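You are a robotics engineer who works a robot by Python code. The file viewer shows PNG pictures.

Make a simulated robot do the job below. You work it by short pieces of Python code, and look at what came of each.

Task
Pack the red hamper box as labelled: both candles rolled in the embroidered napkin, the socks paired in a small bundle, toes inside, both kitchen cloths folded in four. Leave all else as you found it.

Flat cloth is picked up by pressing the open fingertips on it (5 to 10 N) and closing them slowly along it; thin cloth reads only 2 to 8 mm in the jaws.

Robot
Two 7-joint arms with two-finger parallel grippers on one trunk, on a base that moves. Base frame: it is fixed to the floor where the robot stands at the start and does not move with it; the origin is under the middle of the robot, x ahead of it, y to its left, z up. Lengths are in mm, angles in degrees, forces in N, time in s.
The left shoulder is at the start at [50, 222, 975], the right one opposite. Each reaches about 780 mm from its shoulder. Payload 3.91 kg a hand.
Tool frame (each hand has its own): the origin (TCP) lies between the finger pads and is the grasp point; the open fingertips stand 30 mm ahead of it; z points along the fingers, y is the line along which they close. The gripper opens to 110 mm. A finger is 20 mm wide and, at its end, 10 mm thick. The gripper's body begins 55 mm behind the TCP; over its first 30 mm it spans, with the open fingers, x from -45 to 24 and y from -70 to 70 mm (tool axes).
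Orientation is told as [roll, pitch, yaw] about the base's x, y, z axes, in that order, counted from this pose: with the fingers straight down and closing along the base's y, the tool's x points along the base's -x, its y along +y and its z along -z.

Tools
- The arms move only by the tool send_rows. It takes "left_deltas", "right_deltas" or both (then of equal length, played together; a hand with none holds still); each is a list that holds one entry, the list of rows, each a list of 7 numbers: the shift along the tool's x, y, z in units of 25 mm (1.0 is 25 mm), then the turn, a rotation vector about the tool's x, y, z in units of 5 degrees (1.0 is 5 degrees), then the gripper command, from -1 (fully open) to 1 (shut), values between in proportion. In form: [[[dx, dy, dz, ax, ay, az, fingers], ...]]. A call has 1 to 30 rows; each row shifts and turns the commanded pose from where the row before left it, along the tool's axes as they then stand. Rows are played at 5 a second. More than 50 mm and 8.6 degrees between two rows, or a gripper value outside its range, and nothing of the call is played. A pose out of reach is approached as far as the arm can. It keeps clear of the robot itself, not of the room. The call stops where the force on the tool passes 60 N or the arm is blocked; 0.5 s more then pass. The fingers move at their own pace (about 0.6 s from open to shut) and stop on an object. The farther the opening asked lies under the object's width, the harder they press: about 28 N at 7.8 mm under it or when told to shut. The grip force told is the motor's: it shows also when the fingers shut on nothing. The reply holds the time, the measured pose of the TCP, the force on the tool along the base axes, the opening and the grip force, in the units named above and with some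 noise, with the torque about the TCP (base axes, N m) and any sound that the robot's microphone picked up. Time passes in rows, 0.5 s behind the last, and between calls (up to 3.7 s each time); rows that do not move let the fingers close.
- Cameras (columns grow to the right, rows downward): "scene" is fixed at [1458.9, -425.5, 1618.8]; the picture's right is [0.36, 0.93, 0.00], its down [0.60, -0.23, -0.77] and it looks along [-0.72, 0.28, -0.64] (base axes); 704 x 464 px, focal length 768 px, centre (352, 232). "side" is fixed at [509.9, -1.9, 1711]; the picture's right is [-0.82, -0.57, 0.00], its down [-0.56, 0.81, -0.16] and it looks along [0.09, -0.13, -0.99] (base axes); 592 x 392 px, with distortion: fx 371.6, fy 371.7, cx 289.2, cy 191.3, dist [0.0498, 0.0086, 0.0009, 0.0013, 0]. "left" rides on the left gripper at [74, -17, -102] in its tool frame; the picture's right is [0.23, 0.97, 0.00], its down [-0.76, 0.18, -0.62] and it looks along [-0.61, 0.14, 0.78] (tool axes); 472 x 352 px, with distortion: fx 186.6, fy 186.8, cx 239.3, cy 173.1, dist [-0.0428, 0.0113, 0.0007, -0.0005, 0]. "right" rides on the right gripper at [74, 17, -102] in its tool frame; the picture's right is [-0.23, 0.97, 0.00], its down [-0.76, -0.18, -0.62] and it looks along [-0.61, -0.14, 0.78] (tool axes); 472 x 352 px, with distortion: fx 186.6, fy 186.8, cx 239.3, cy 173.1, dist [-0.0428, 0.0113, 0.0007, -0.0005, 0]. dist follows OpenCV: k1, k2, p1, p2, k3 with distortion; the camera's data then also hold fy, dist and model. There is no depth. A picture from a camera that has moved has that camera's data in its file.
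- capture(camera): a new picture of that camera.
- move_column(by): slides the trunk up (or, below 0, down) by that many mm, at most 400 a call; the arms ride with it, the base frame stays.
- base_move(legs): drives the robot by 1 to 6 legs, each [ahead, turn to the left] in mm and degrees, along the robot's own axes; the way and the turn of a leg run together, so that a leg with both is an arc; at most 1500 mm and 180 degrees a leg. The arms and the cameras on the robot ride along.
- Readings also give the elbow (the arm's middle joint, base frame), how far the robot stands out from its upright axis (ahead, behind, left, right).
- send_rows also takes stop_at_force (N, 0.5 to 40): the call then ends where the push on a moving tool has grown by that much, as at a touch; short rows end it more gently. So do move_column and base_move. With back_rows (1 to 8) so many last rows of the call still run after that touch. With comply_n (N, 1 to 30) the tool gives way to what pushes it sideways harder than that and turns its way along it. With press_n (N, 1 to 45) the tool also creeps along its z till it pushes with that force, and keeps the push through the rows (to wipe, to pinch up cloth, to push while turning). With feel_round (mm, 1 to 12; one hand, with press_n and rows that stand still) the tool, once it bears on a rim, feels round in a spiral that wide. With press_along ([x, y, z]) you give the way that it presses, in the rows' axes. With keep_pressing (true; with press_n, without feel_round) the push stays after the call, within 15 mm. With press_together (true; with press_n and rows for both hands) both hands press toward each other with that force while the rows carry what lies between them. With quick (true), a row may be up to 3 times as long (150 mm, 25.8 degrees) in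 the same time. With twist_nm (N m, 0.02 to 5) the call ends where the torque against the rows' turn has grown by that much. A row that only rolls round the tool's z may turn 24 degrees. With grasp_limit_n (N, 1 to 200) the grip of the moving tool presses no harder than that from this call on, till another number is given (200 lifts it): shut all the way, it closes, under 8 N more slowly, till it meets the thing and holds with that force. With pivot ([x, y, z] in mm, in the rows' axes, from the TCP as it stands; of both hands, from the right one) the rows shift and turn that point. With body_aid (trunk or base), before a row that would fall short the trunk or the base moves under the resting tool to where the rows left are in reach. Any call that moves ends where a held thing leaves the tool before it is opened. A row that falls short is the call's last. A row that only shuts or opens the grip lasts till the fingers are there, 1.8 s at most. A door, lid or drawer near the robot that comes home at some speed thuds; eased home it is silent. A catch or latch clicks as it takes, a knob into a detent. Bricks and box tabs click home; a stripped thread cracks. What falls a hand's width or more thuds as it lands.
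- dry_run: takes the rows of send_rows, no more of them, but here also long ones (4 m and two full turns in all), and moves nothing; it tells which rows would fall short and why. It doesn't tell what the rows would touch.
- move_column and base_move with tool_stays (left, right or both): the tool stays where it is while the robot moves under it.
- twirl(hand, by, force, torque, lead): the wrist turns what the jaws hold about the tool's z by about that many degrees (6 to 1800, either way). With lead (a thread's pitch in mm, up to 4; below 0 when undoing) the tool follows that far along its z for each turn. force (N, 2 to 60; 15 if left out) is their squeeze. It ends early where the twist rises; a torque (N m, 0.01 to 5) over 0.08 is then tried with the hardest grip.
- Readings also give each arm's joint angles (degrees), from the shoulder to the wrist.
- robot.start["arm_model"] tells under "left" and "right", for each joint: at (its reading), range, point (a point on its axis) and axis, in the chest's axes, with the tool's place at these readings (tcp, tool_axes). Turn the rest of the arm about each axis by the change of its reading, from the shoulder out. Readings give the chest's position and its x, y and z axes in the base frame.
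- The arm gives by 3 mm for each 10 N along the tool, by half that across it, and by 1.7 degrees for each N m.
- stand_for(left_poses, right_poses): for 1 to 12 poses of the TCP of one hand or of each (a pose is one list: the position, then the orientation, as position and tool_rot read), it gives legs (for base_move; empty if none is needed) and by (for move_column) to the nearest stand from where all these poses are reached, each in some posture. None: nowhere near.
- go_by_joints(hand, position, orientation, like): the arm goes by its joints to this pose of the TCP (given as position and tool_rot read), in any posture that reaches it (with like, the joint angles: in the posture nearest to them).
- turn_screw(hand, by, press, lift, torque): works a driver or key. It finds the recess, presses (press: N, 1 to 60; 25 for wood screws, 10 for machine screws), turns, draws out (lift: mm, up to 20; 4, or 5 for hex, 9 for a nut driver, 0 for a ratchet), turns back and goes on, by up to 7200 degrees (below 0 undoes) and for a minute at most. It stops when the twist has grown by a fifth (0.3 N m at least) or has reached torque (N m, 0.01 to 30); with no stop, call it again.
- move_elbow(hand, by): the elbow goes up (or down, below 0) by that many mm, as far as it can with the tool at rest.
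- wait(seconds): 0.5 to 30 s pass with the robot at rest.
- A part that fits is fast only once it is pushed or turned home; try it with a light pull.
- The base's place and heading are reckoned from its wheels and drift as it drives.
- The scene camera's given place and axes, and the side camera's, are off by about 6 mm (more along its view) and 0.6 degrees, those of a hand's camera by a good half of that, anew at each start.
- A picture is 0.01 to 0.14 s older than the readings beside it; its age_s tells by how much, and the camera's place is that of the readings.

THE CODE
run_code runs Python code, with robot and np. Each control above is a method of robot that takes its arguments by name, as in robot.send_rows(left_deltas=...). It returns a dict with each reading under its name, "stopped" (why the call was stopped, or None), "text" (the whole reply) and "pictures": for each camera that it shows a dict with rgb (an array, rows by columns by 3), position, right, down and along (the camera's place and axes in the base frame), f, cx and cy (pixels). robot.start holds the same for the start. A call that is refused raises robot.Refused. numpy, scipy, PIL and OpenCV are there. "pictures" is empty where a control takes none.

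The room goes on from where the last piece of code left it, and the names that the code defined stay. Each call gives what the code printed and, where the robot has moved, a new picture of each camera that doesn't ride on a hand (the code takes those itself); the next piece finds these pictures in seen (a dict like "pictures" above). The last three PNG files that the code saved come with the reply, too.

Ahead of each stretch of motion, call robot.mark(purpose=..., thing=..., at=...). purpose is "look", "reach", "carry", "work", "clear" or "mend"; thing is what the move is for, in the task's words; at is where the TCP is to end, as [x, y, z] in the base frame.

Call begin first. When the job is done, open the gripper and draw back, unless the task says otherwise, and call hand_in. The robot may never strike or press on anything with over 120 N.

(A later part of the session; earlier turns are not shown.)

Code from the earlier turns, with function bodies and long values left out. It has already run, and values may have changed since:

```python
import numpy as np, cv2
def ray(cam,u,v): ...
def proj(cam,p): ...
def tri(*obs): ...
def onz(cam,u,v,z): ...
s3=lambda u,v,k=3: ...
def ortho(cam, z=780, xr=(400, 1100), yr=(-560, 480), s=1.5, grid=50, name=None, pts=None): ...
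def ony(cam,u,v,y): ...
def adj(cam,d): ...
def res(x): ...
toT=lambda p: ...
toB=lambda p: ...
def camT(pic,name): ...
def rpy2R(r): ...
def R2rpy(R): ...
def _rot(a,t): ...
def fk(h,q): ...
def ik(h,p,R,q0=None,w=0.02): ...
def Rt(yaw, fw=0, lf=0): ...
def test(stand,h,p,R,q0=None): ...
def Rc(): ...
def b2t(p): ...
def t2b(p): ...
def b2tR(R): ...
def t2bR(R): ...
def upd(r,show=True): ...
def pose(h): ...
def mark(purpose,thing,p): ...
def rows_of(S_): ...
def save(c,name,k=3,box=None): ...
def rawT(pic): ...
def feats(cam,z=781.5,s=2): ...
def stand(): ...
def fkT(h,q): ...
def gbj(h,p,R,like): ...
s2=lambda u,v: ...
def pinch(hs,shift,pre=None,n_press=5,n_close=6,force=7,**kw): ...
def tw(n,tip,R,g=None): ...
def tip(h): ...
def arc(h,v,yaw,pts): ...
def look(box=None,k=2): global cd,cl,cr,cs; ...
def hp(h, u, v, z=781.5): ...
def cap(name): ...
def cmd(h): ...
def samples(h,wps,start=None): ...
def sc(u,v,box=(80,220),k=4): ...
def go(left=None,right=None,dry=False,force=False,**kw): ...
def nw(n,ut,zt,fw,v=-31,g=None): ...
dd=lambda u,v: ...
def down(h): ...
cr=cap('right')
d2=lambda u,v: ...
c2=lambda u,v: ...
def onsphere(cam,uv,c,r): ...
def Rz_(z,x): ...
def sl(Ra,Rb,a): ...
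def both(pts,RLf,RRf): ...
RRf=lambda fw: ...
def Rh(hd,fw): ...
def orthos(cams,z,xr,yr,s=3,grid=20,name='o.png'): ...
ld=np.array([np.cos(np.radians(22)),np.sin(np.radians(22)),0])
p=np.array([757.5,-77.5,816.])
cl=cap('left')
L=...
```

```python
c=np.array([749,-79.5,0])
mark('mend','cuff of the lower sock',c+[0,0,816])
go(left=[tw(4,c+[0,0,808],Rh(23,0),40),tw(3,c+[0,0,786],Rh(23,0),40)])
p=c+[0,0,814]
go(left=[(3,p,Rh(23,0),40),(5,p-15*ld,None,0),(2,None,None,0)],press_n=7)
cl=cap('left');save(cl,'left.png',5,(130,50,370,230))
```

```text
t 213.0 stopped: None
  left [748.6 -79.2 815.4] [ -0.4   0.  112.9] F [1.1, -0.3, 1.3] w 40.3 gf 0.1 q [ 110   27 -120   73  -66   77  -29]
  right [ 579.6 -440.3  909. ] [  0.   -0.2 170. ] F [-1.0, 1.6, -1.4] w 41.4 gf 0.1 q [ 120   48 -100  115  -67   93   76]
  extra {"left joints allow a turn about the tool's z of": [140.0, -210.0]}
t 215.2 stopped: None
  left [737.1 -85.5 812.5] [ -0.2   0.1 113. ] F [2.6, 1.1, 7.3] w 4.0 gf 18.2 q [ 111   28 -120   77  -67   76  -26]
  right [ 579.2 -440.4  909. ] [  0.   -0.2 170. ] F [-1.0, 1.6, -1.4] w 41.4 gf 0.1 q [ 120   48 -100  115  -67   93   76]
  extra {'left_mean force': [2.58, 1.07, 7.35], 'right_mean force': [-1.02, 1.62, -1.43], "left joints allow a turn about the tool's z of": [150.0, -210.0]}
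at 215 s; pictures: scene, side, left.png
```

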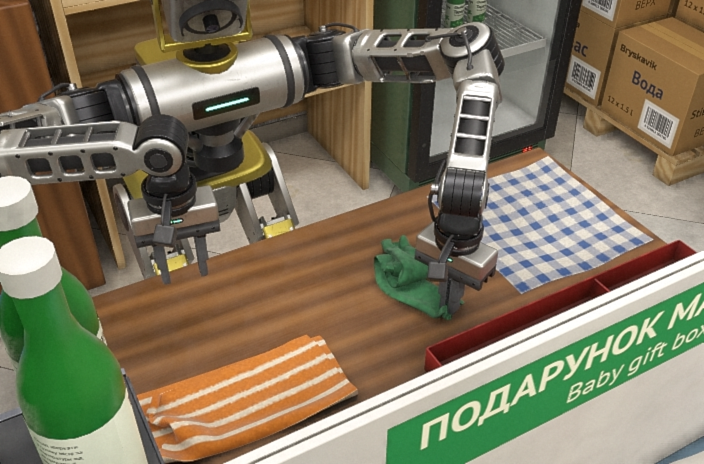

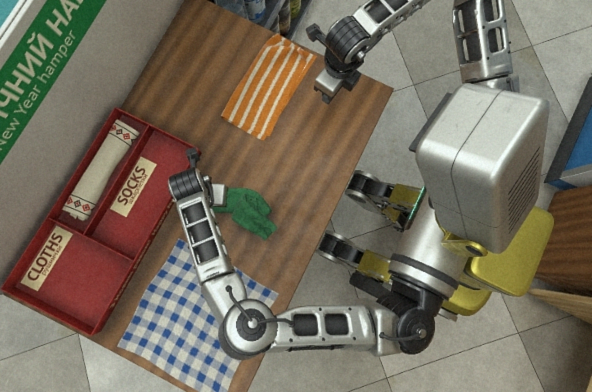

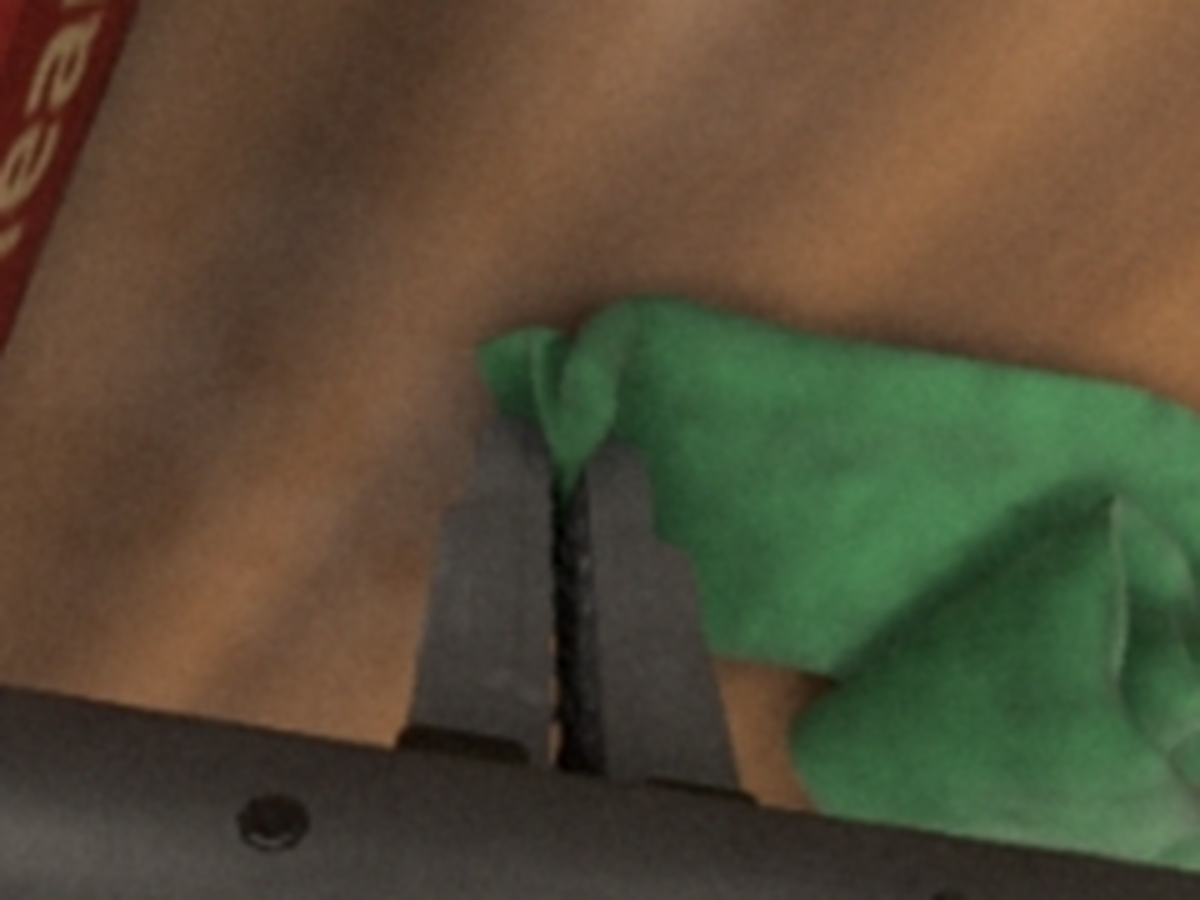

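```python
L=[tw(2,(733,-88,810),Rh(22,0),0),tw(2,(712,-95,840),Rh(17,7)),tw(2,(678,-103,851),Rh(11,15)),tw(2,(645,-107,840),Rh(5,23)),tw(2,(624,-108,823),Rh(0,30)),tw(2,(619,-108,816),Rh(-3,34))]
mark('work','wrap the cuffs over the toes',L[-1][1])
go(left=L)
look((330,190,500,340),6);save(cl,'left.png',5,(130,50,370,230))
```

```text
t 218.0 stopped: None
  left [ 600.9 -106.5  842.1] [-33.6   0.2  87.2] F [0.1, 0.3, 0.9] w 3.5 gf 17.1 q [ 130   45 -126  138 -112   64    4]
  right [ 579.6 -440.3  908.9] [  0.   -0.2 170. ] F [-0.3, 1.2, -0.9] w 41.4 gf 0.0 q [ 120   48 -100  115  -67   93   76]
  extra {"left joints allow a turn about the tool's z of": [180.0, -180.0]}
at 218 s; pictures: scene, side, hands.png, scene.png, left.png
```

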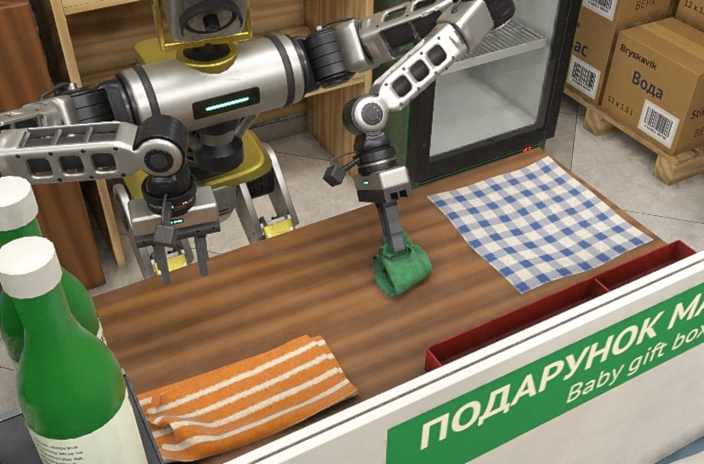

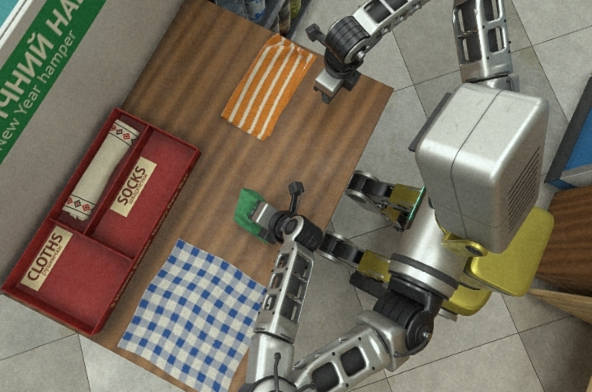

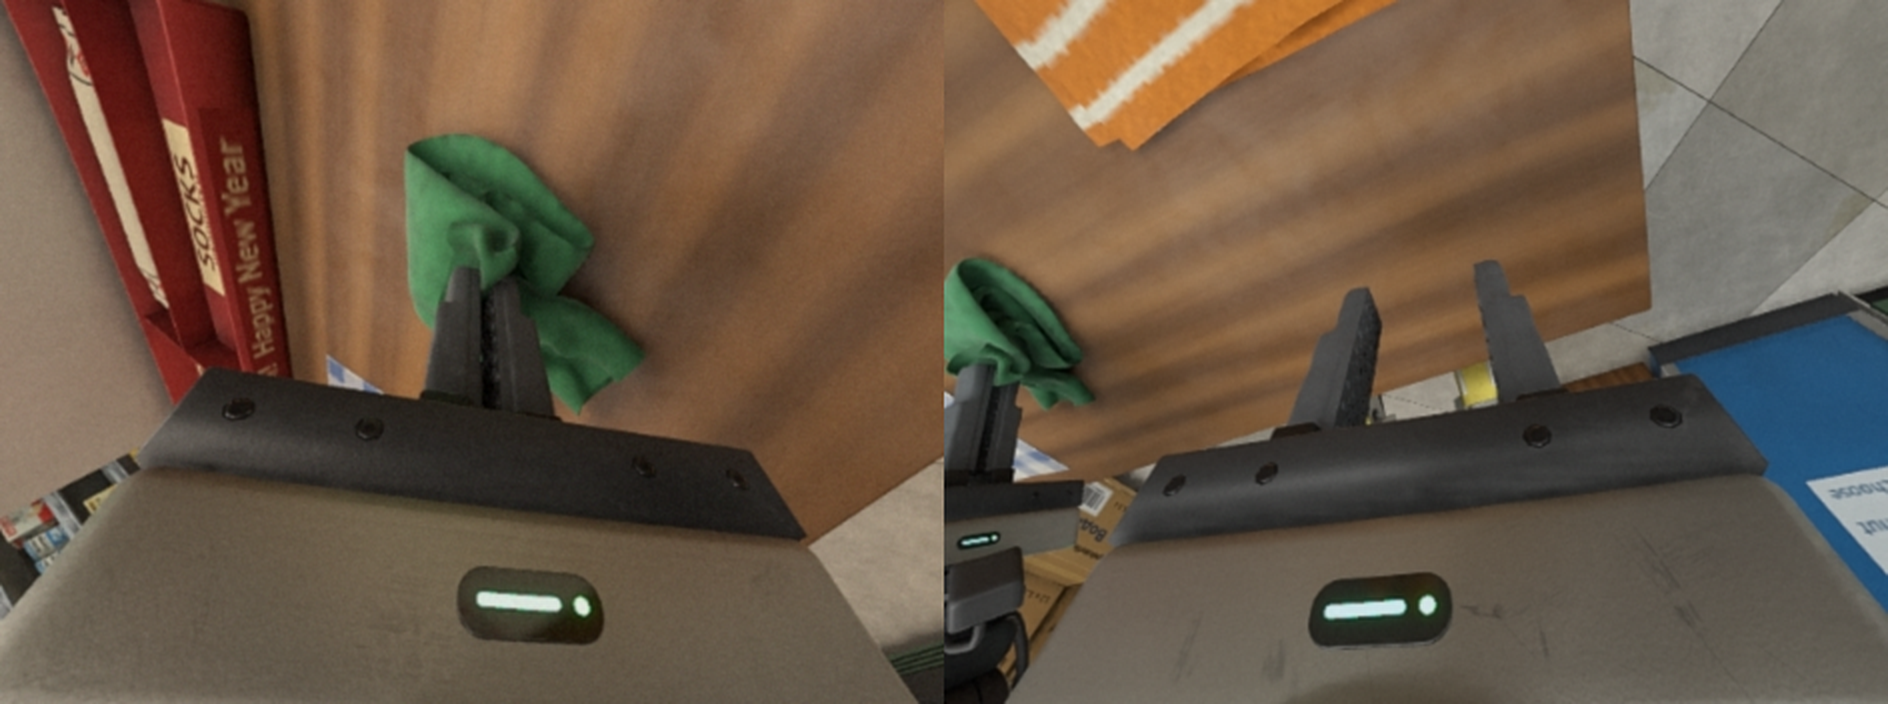

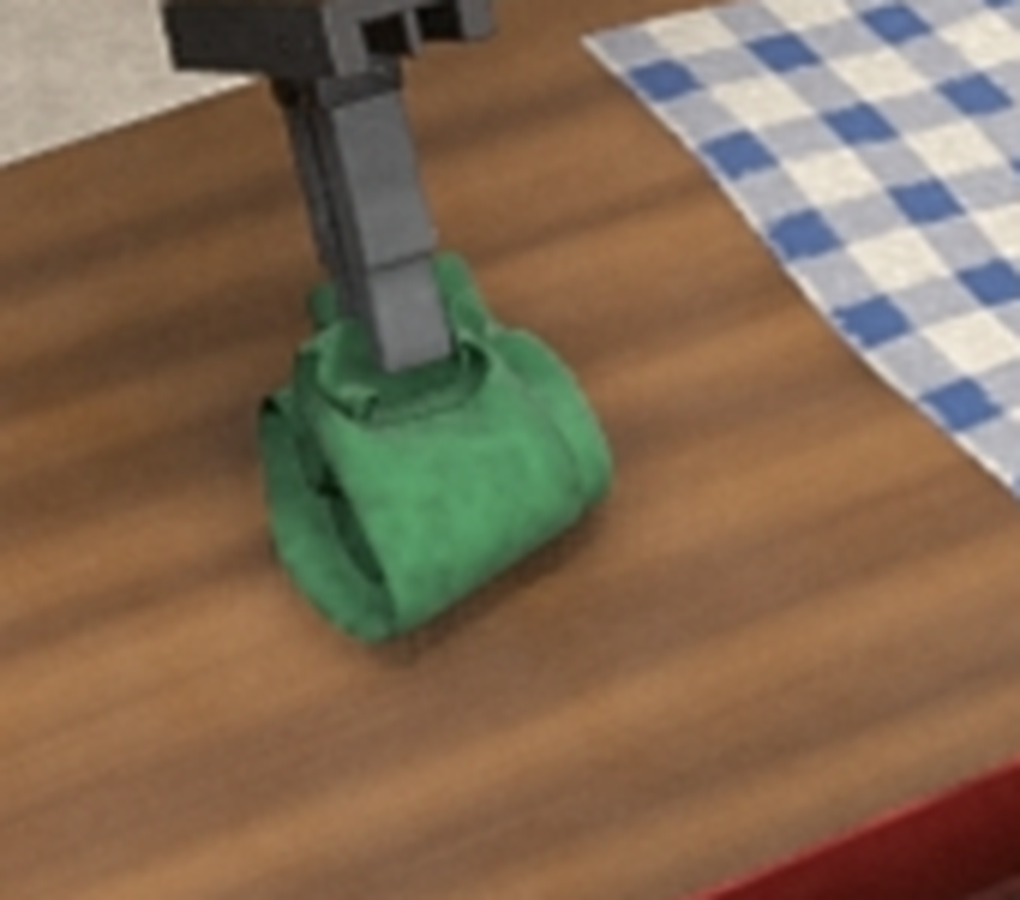

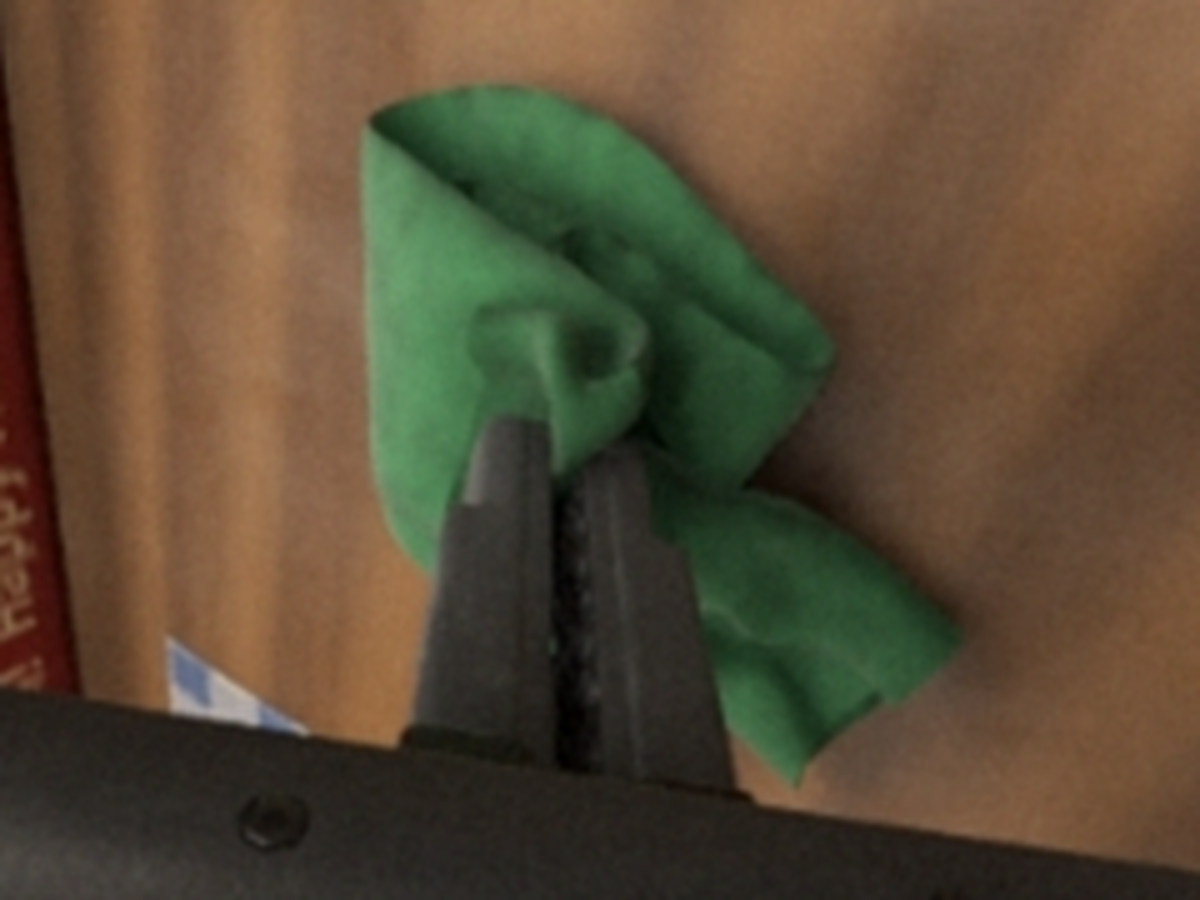

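```python
L=[tw(2,(612,-107,812),Rh(-3,28),0),tw(2,(605,-106,811),Rh(-3,24),20),tw(3,(578,-104,808),Rh(-3,14),22),tw(3,(580,-104,850),Rh(-3,6),50),tw(3,(618,-104,856),Rh(-3,0),110)]
mark('reach','sock bundle',L[-1][1])
go(left=L)
look((330,190,500,340),6);orthos([cd,cs,cl],797,(520,740),(-190,-30),s=3.6)
```

```text
t 221.1 stopped: None
  left [ 616.9 -104.8  886. ] [ 0.  -0.1 86.7] F [-0.3, 0.0, 0.2] w 109.8 gf 0.0 q [ 127   38 -118  107  -63   80  -34]
  right [ 579.5 -440.2  909.1] [  0.   -0.2 170. ] F [-0.1, 1.5, -0.7] w 41.4 gf 0.0 q [ 120   48 -100  115  -67   93   76]
  extra {"left joints allow a turn about the tool's z of": [140.0, -220.0]}
at 221 s; pictures: scene, side, hands.png, scene.png, o.png
```

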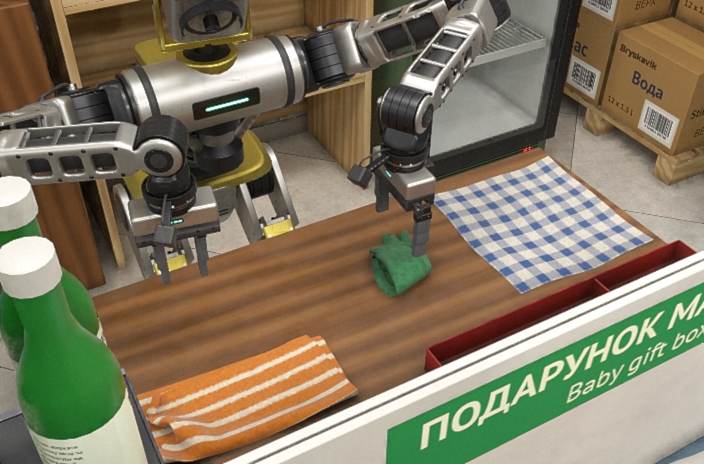

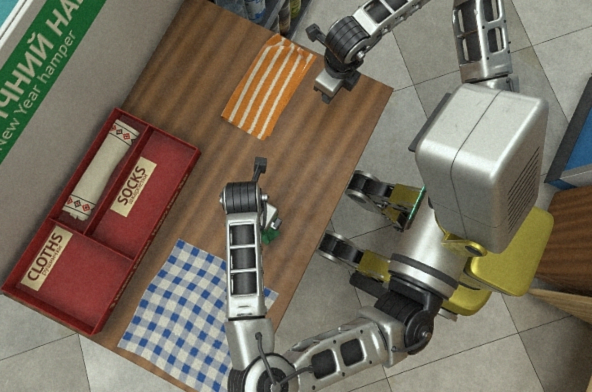

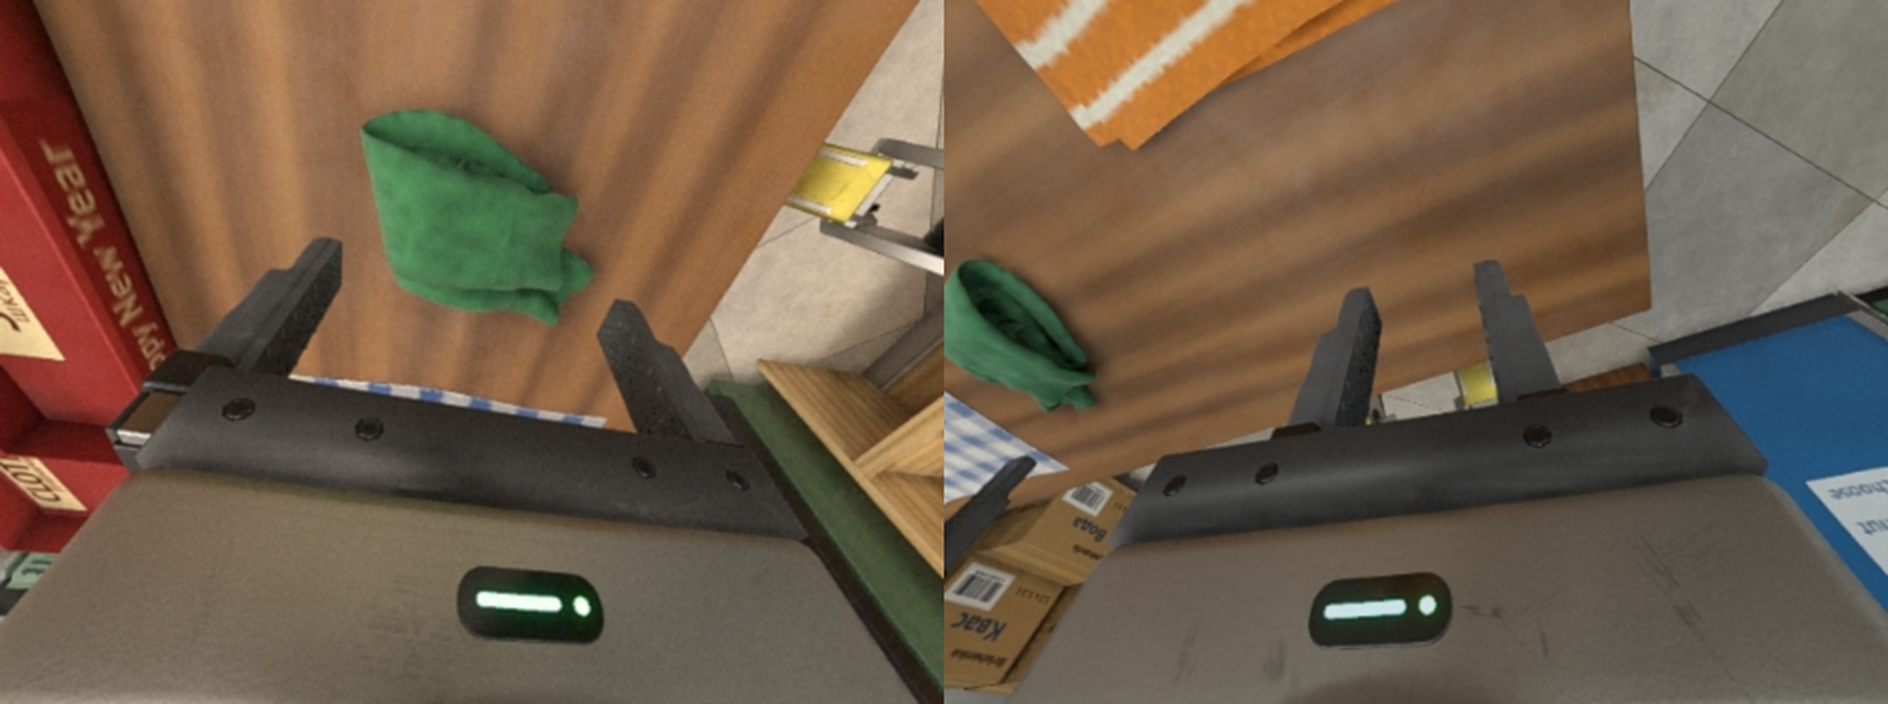

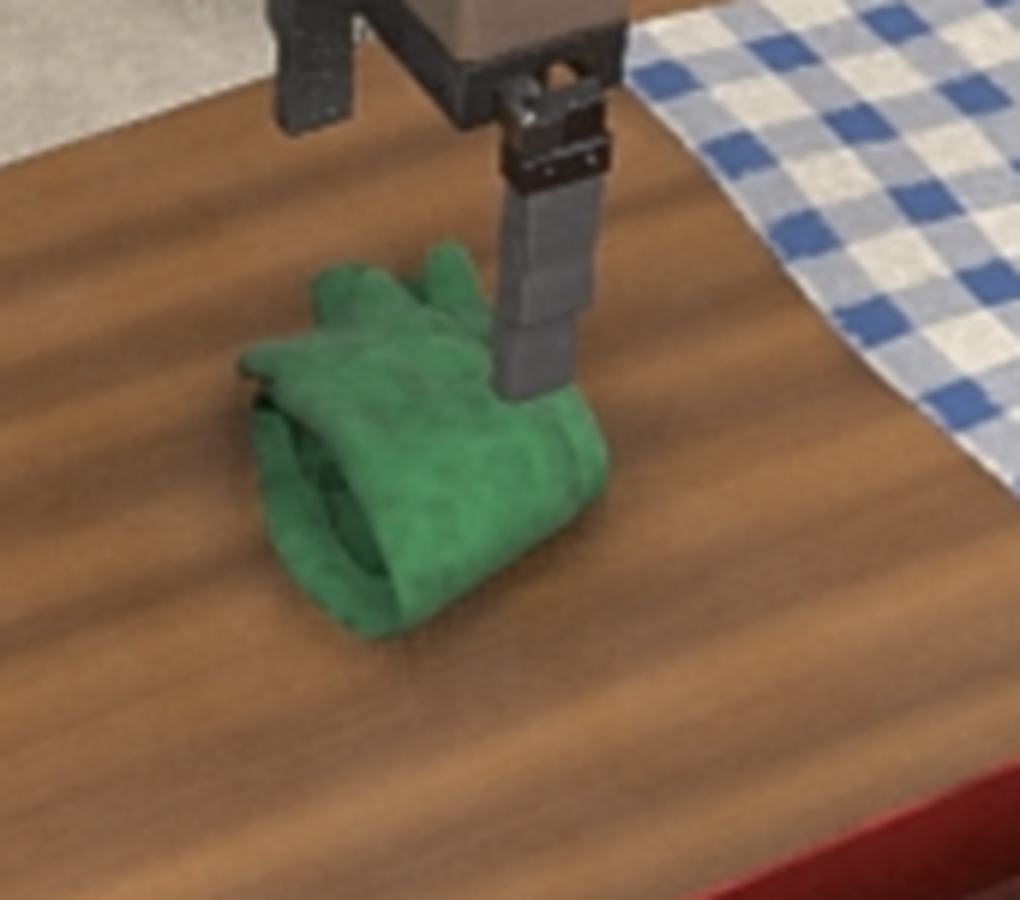

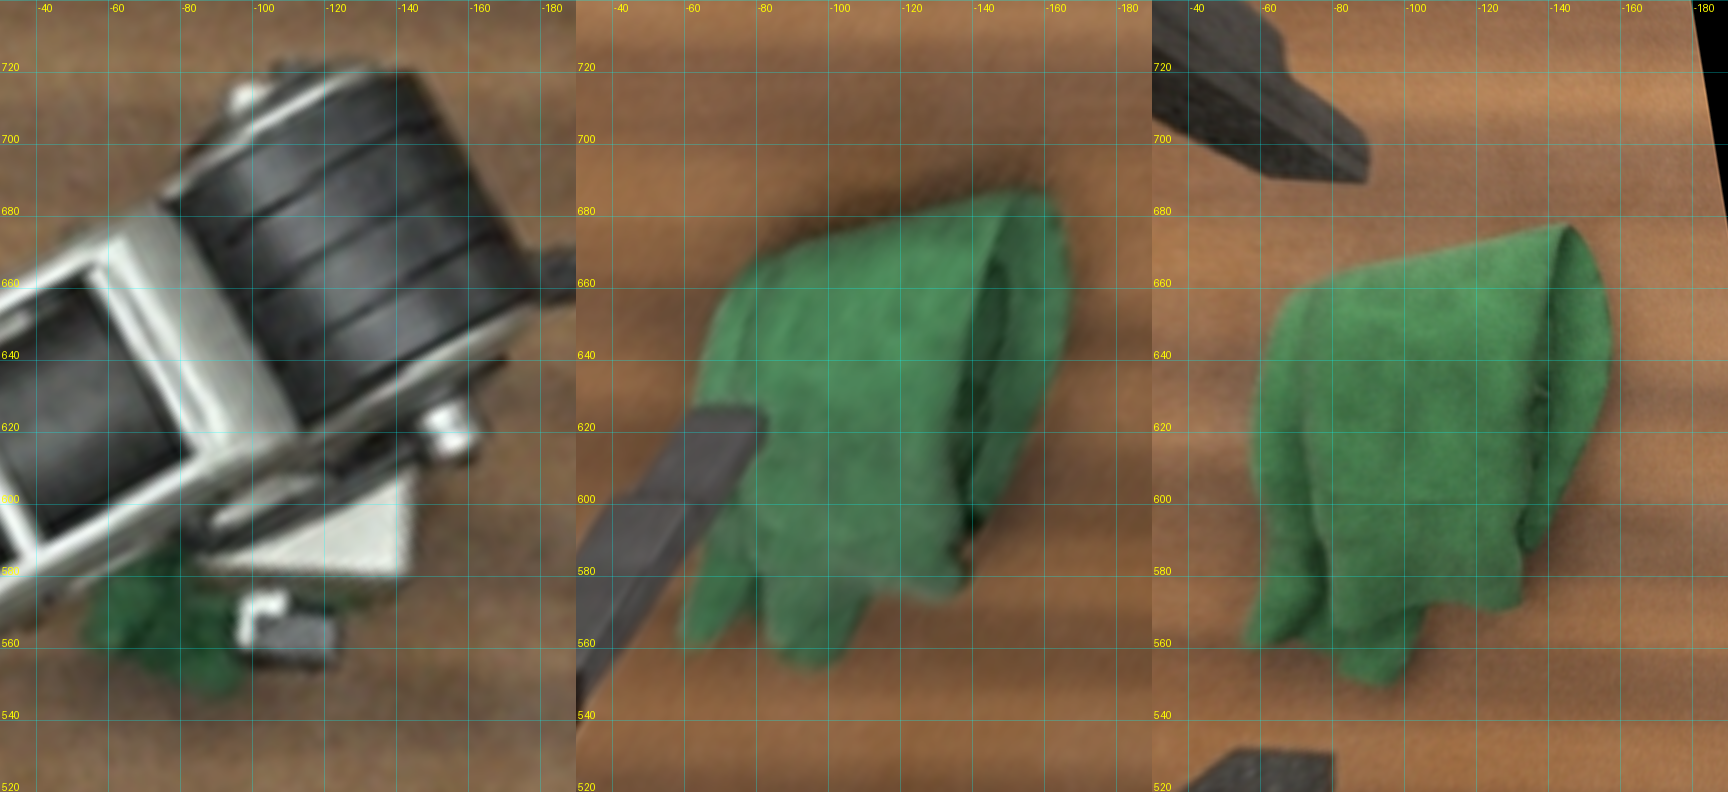

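```python
import inspect
look()
print(pose('left'),pose('right'),stand())
```

```text
(array([ 616.94299192, -104.77094686,  886.        ]), array([[-0.05756394, -0.99834182,  0.00010047],
       [-0.9983403 ,  0.05756403,  0.00174243],
       [-0.00174533,  0.        , -0.99999848]])) (array([ 579.45643774, -440.15931615,  909.1       ]), array([[ 0.98480175, -0.17364818, -0.00343762],
       [-0.17364712, -0.98480775,  0.00060615],
       [-0.00349065, -0.        , -0.99999391]])) (np.float64(206.388018124982), np.float64(-263.1638238753343), np.float64(0.2627077852230179), np.float64(975.0))
at 221 s; pictures: hands.png
```

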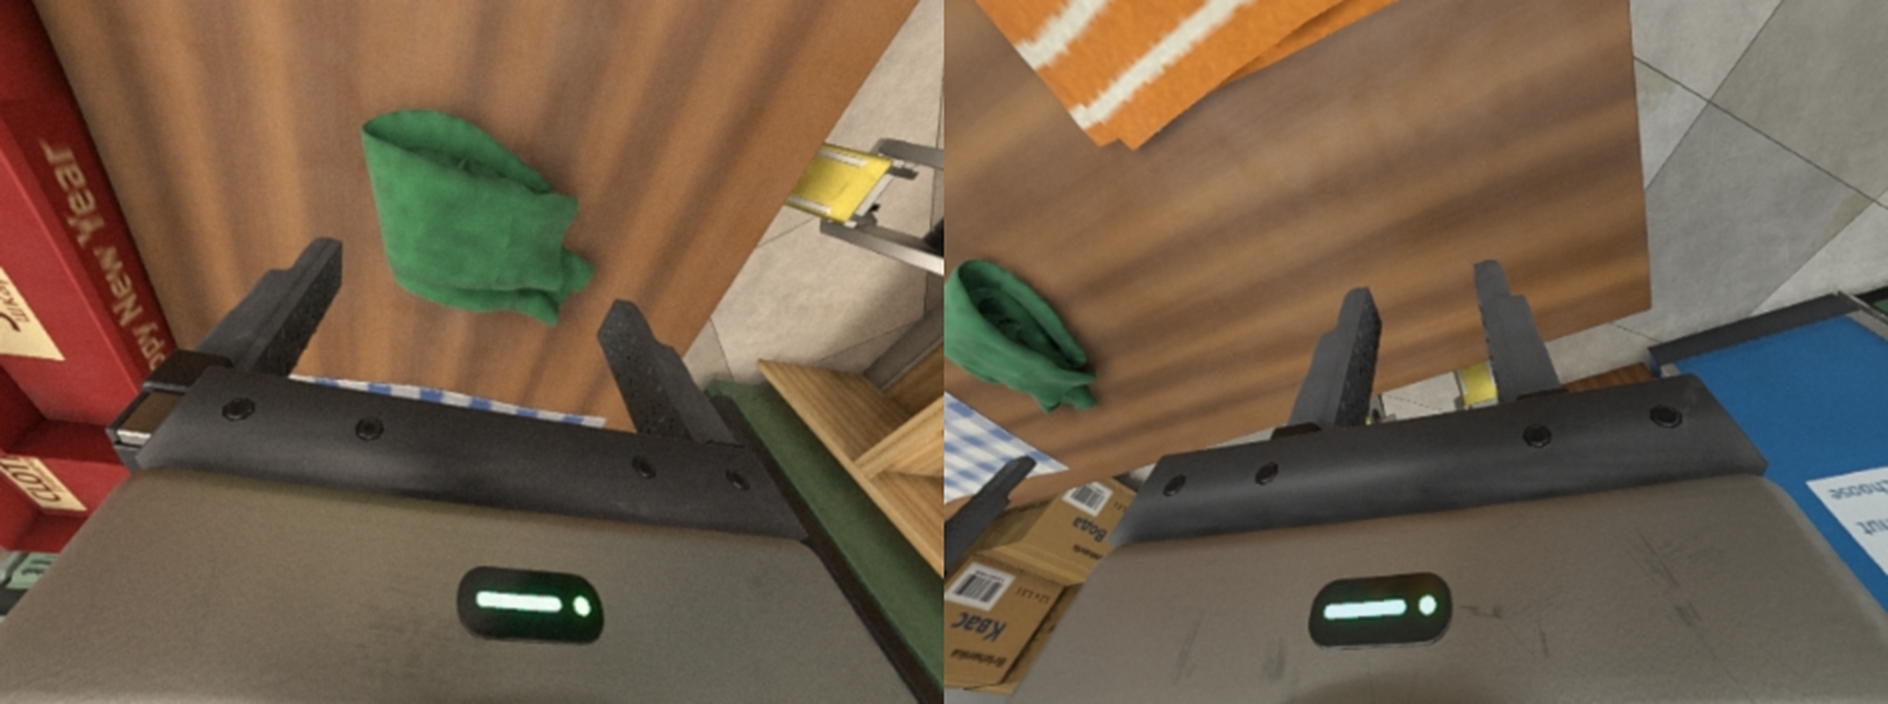

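```python
orthos([cl,cr,cs],800,(520,720),(-200,-20),s=3.5,grid=20,name='o.png')
save(cs,'scene.png',2)
save(cd,'side.png',2)
```

```text
at 221 s; pictures: o.png, scene.png, side.png
```

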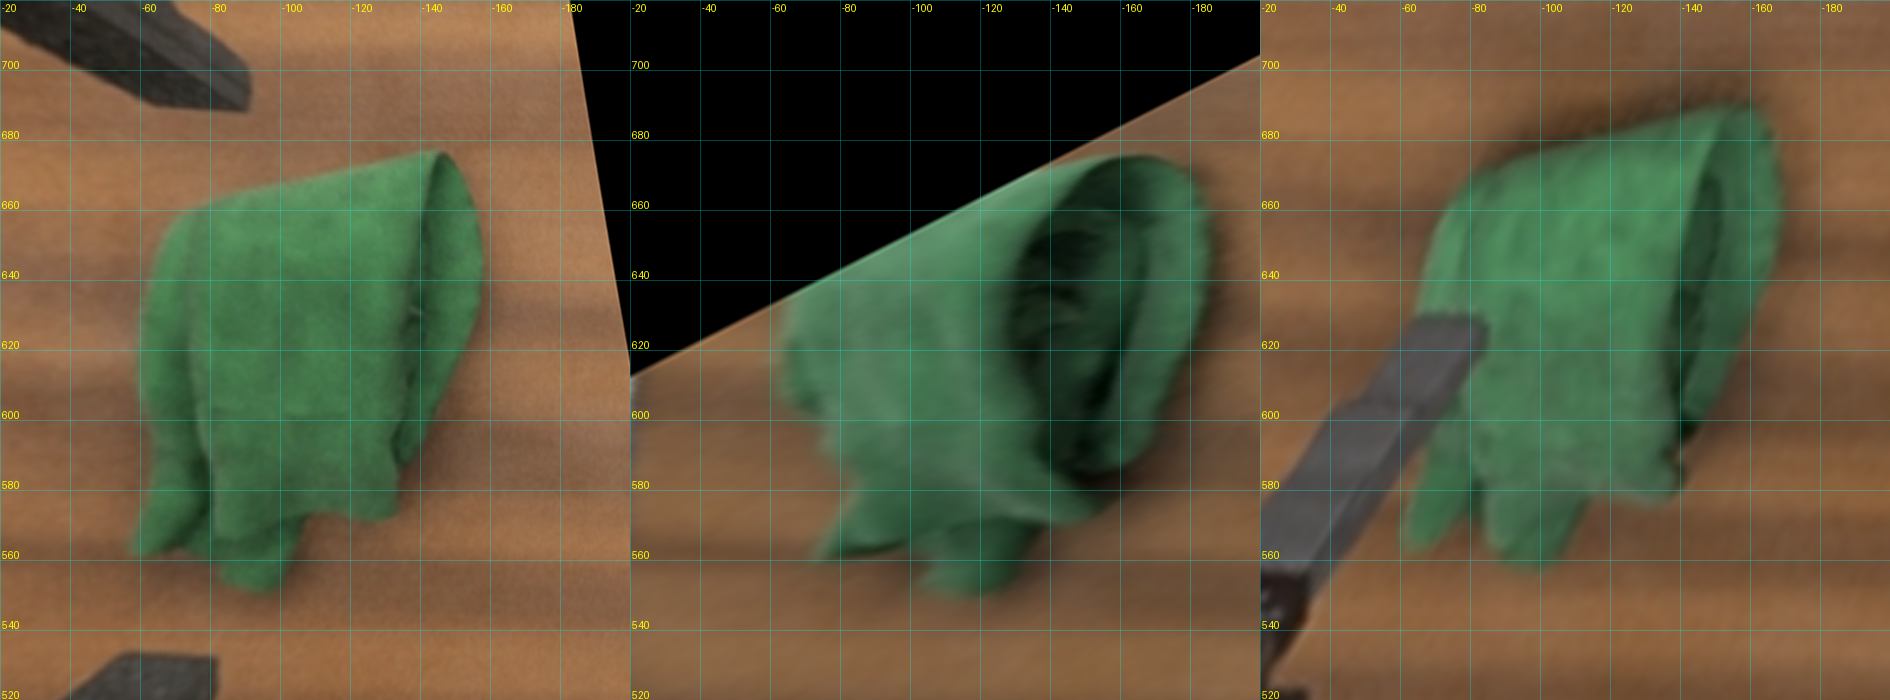

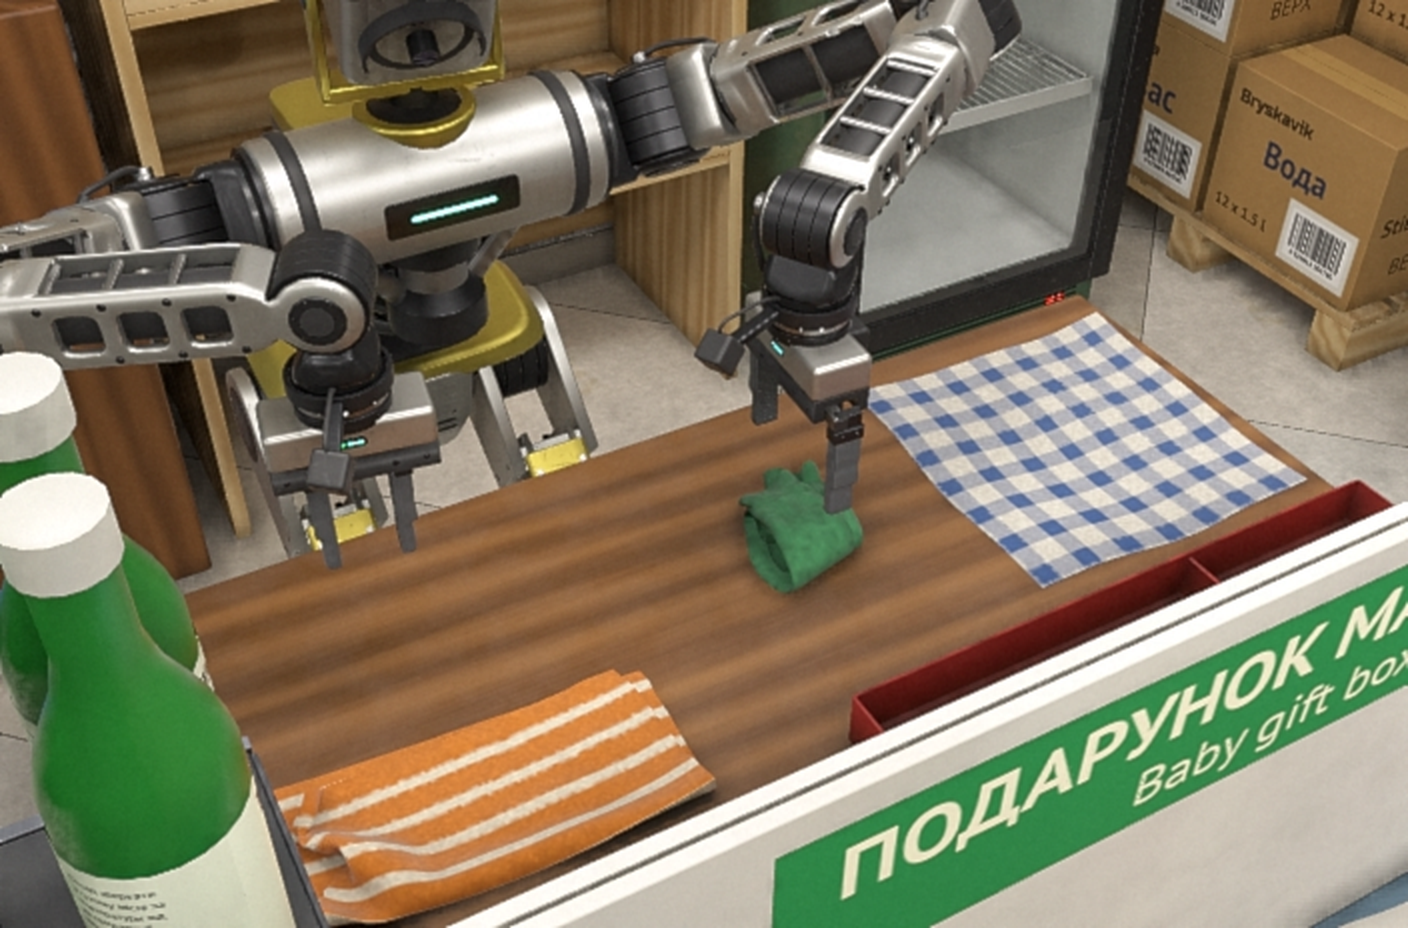

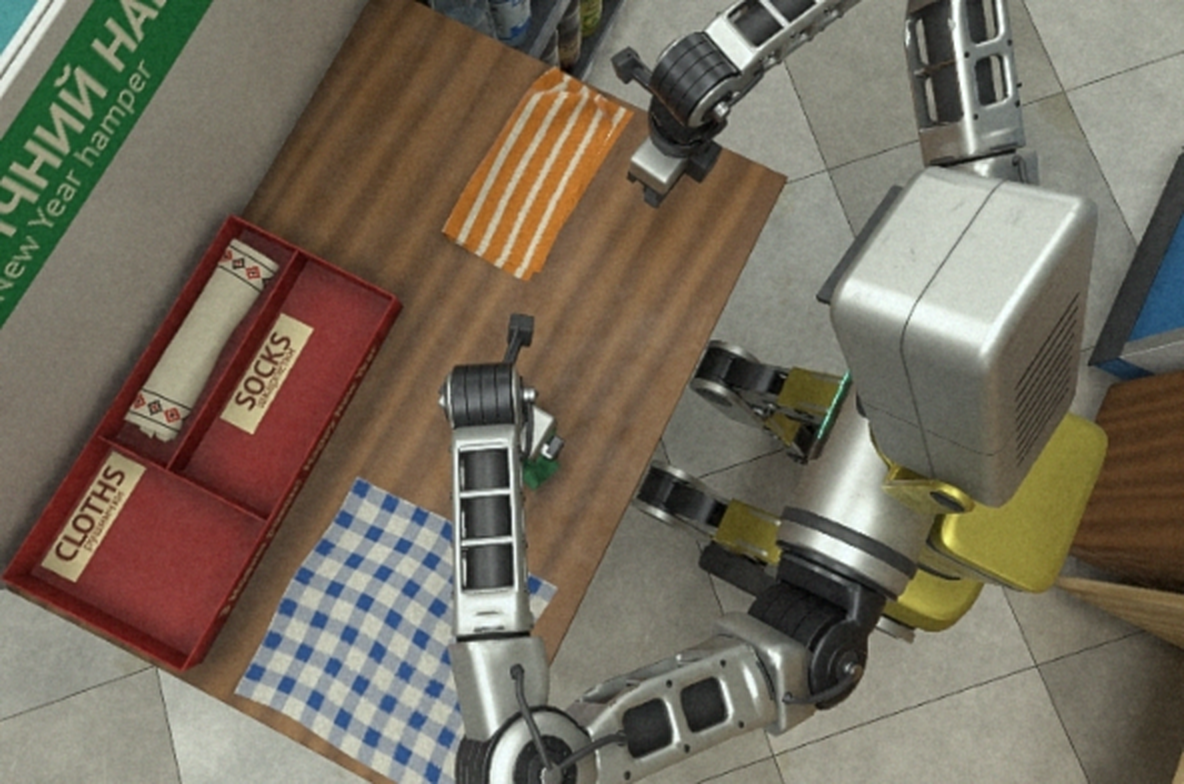

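```python
R=Rh(2,0)
mark('reach','socks',[620,-109,813])
r=go(left=[tw(3,[620,-109,815],R,110),tw(4,[620,-109,784],R,110),(1,None,None,110),tw(8,[622,-109,783.5],R,50),(2,None,None,50)])
look(box=(280,180,500,340),k=4)
```

```text
t 231.0 stopped: None
  left [ 622.5 -108.5  813.6] [-0.1 -0.2 92. ] F [0.8, 0.0, -0.1] w 48.4 gf 0.6 q [ 121   36 -123  109  -70   70  -26]
  right [ 579.5 -440.3  909. ] [  0.   -0.2 170. ] F [-0.2, 1.4, -0.7] w 41.4 gf 0.1 q [ 120   48 -100  115  -67   93   76]
  extra {'left_mean force': [0.83, -0.13, -0.09], 'right_mean force': [-0.22, 1.36, -0.65], "left joints allow a turn about the tool's z of": [150.0, -210.0]}
at 231 s; pictures: scene, side, hands.png, scene.png
```

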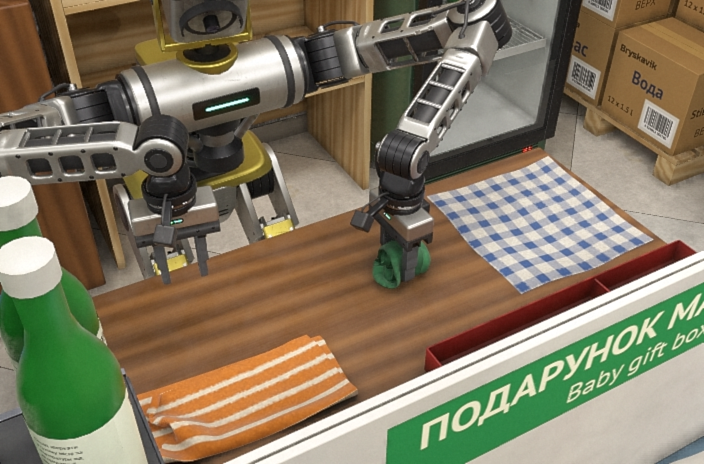

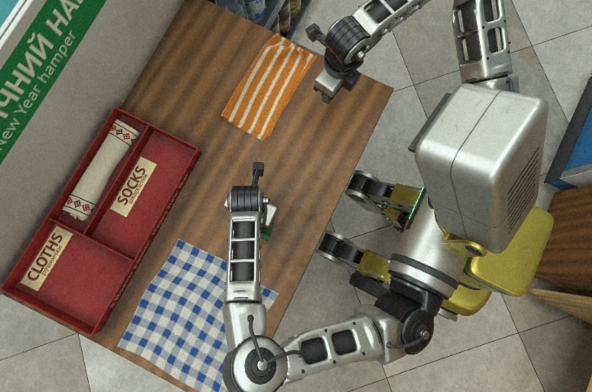

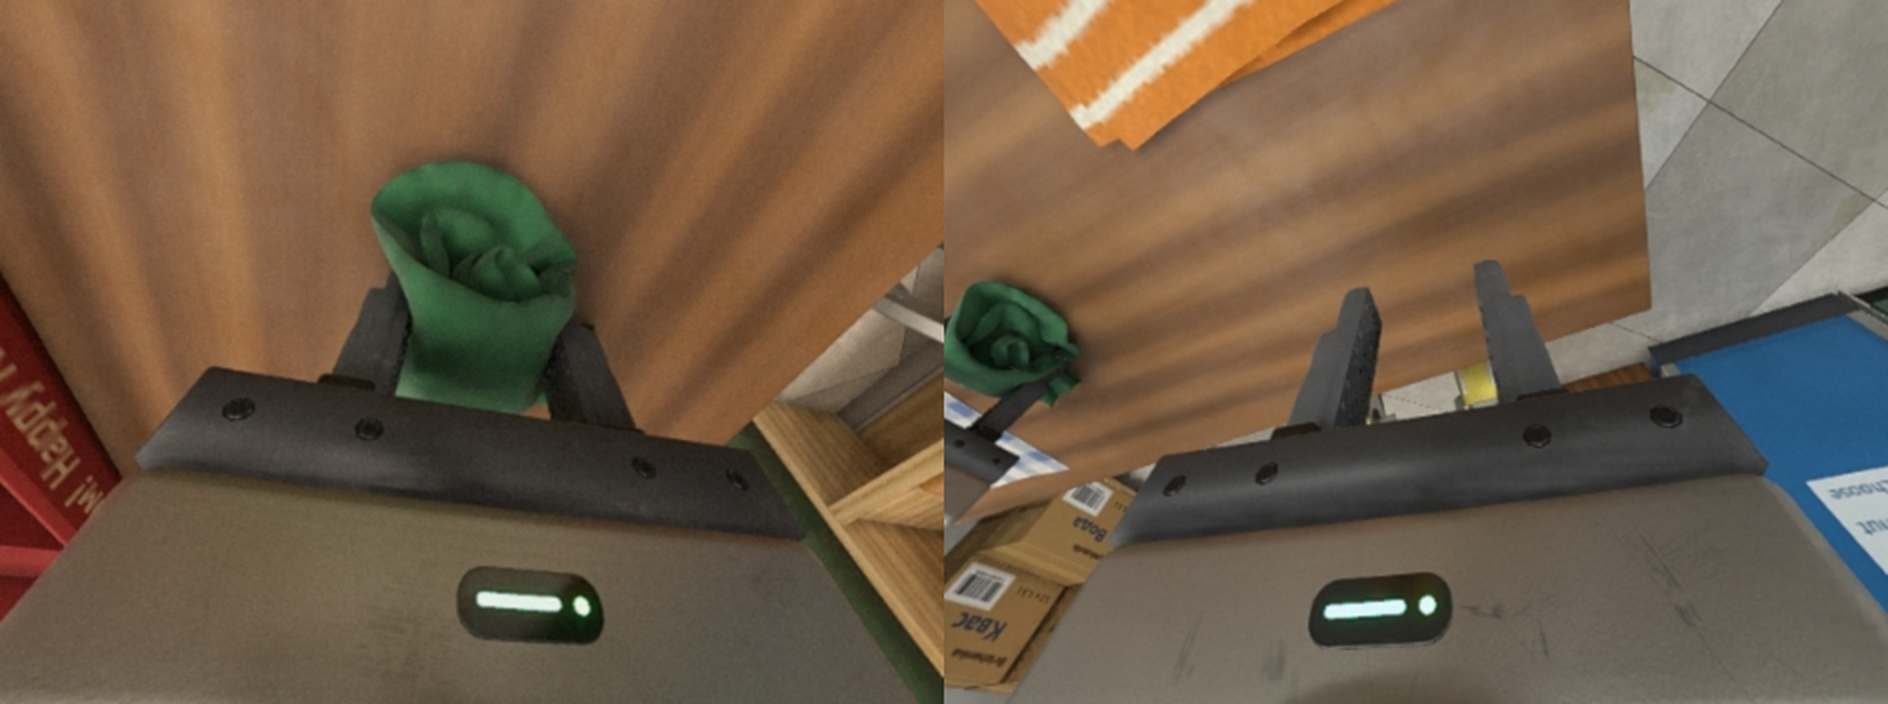

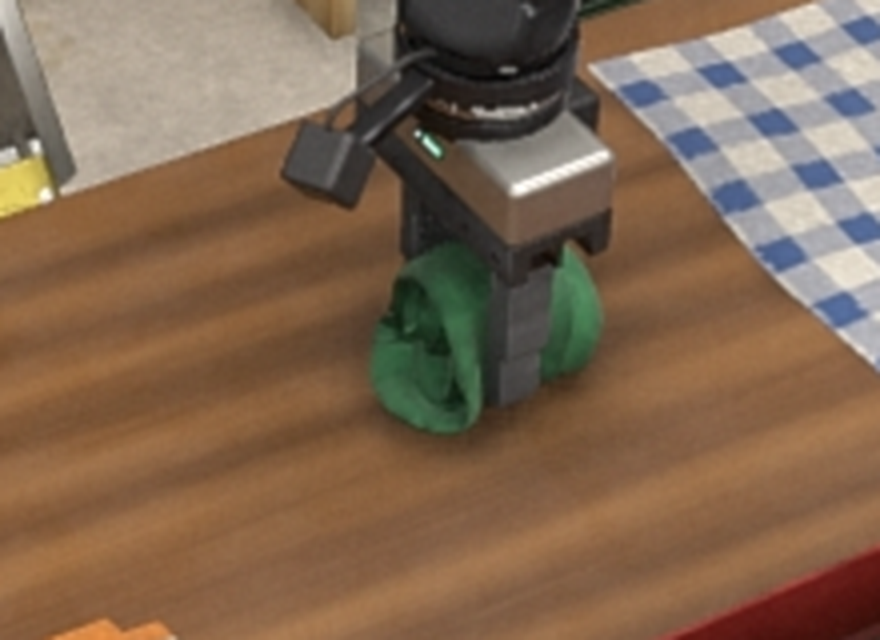

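```python
R=Rh(2,0)
mark('carry','socks',[660,-100,885])
r=go(left=[(3,None,None,35),(2,None,None,35),tw(3,[626,-108,805],R,35),tw(5,[665,-98,858],Rh(1,5),35)])
look(box=(280,160,500,320),k=4)
```

```text
t 235.2 stopped: None
  left [662.6 -97.4 888.2] [-5.   0.3 91. ] F [1.0, -0.2, -0.3] w 33.9 gf 0.8 q [ 126   36 -119  100  -66   77  -35]
  right [ 579.5 -440.3  909. ] [  0.   -0.2 170. ] F [-0.2, 1.2, -0.2] w 41.4 gf 0.0 q [ 120   48 -100  115  -67   93   76]
  extra {"left joints allow a turn about the tool's z of": [140.0, -220.0]}
at 236 s; pictures: scene, side, hands.png, scene.png
```

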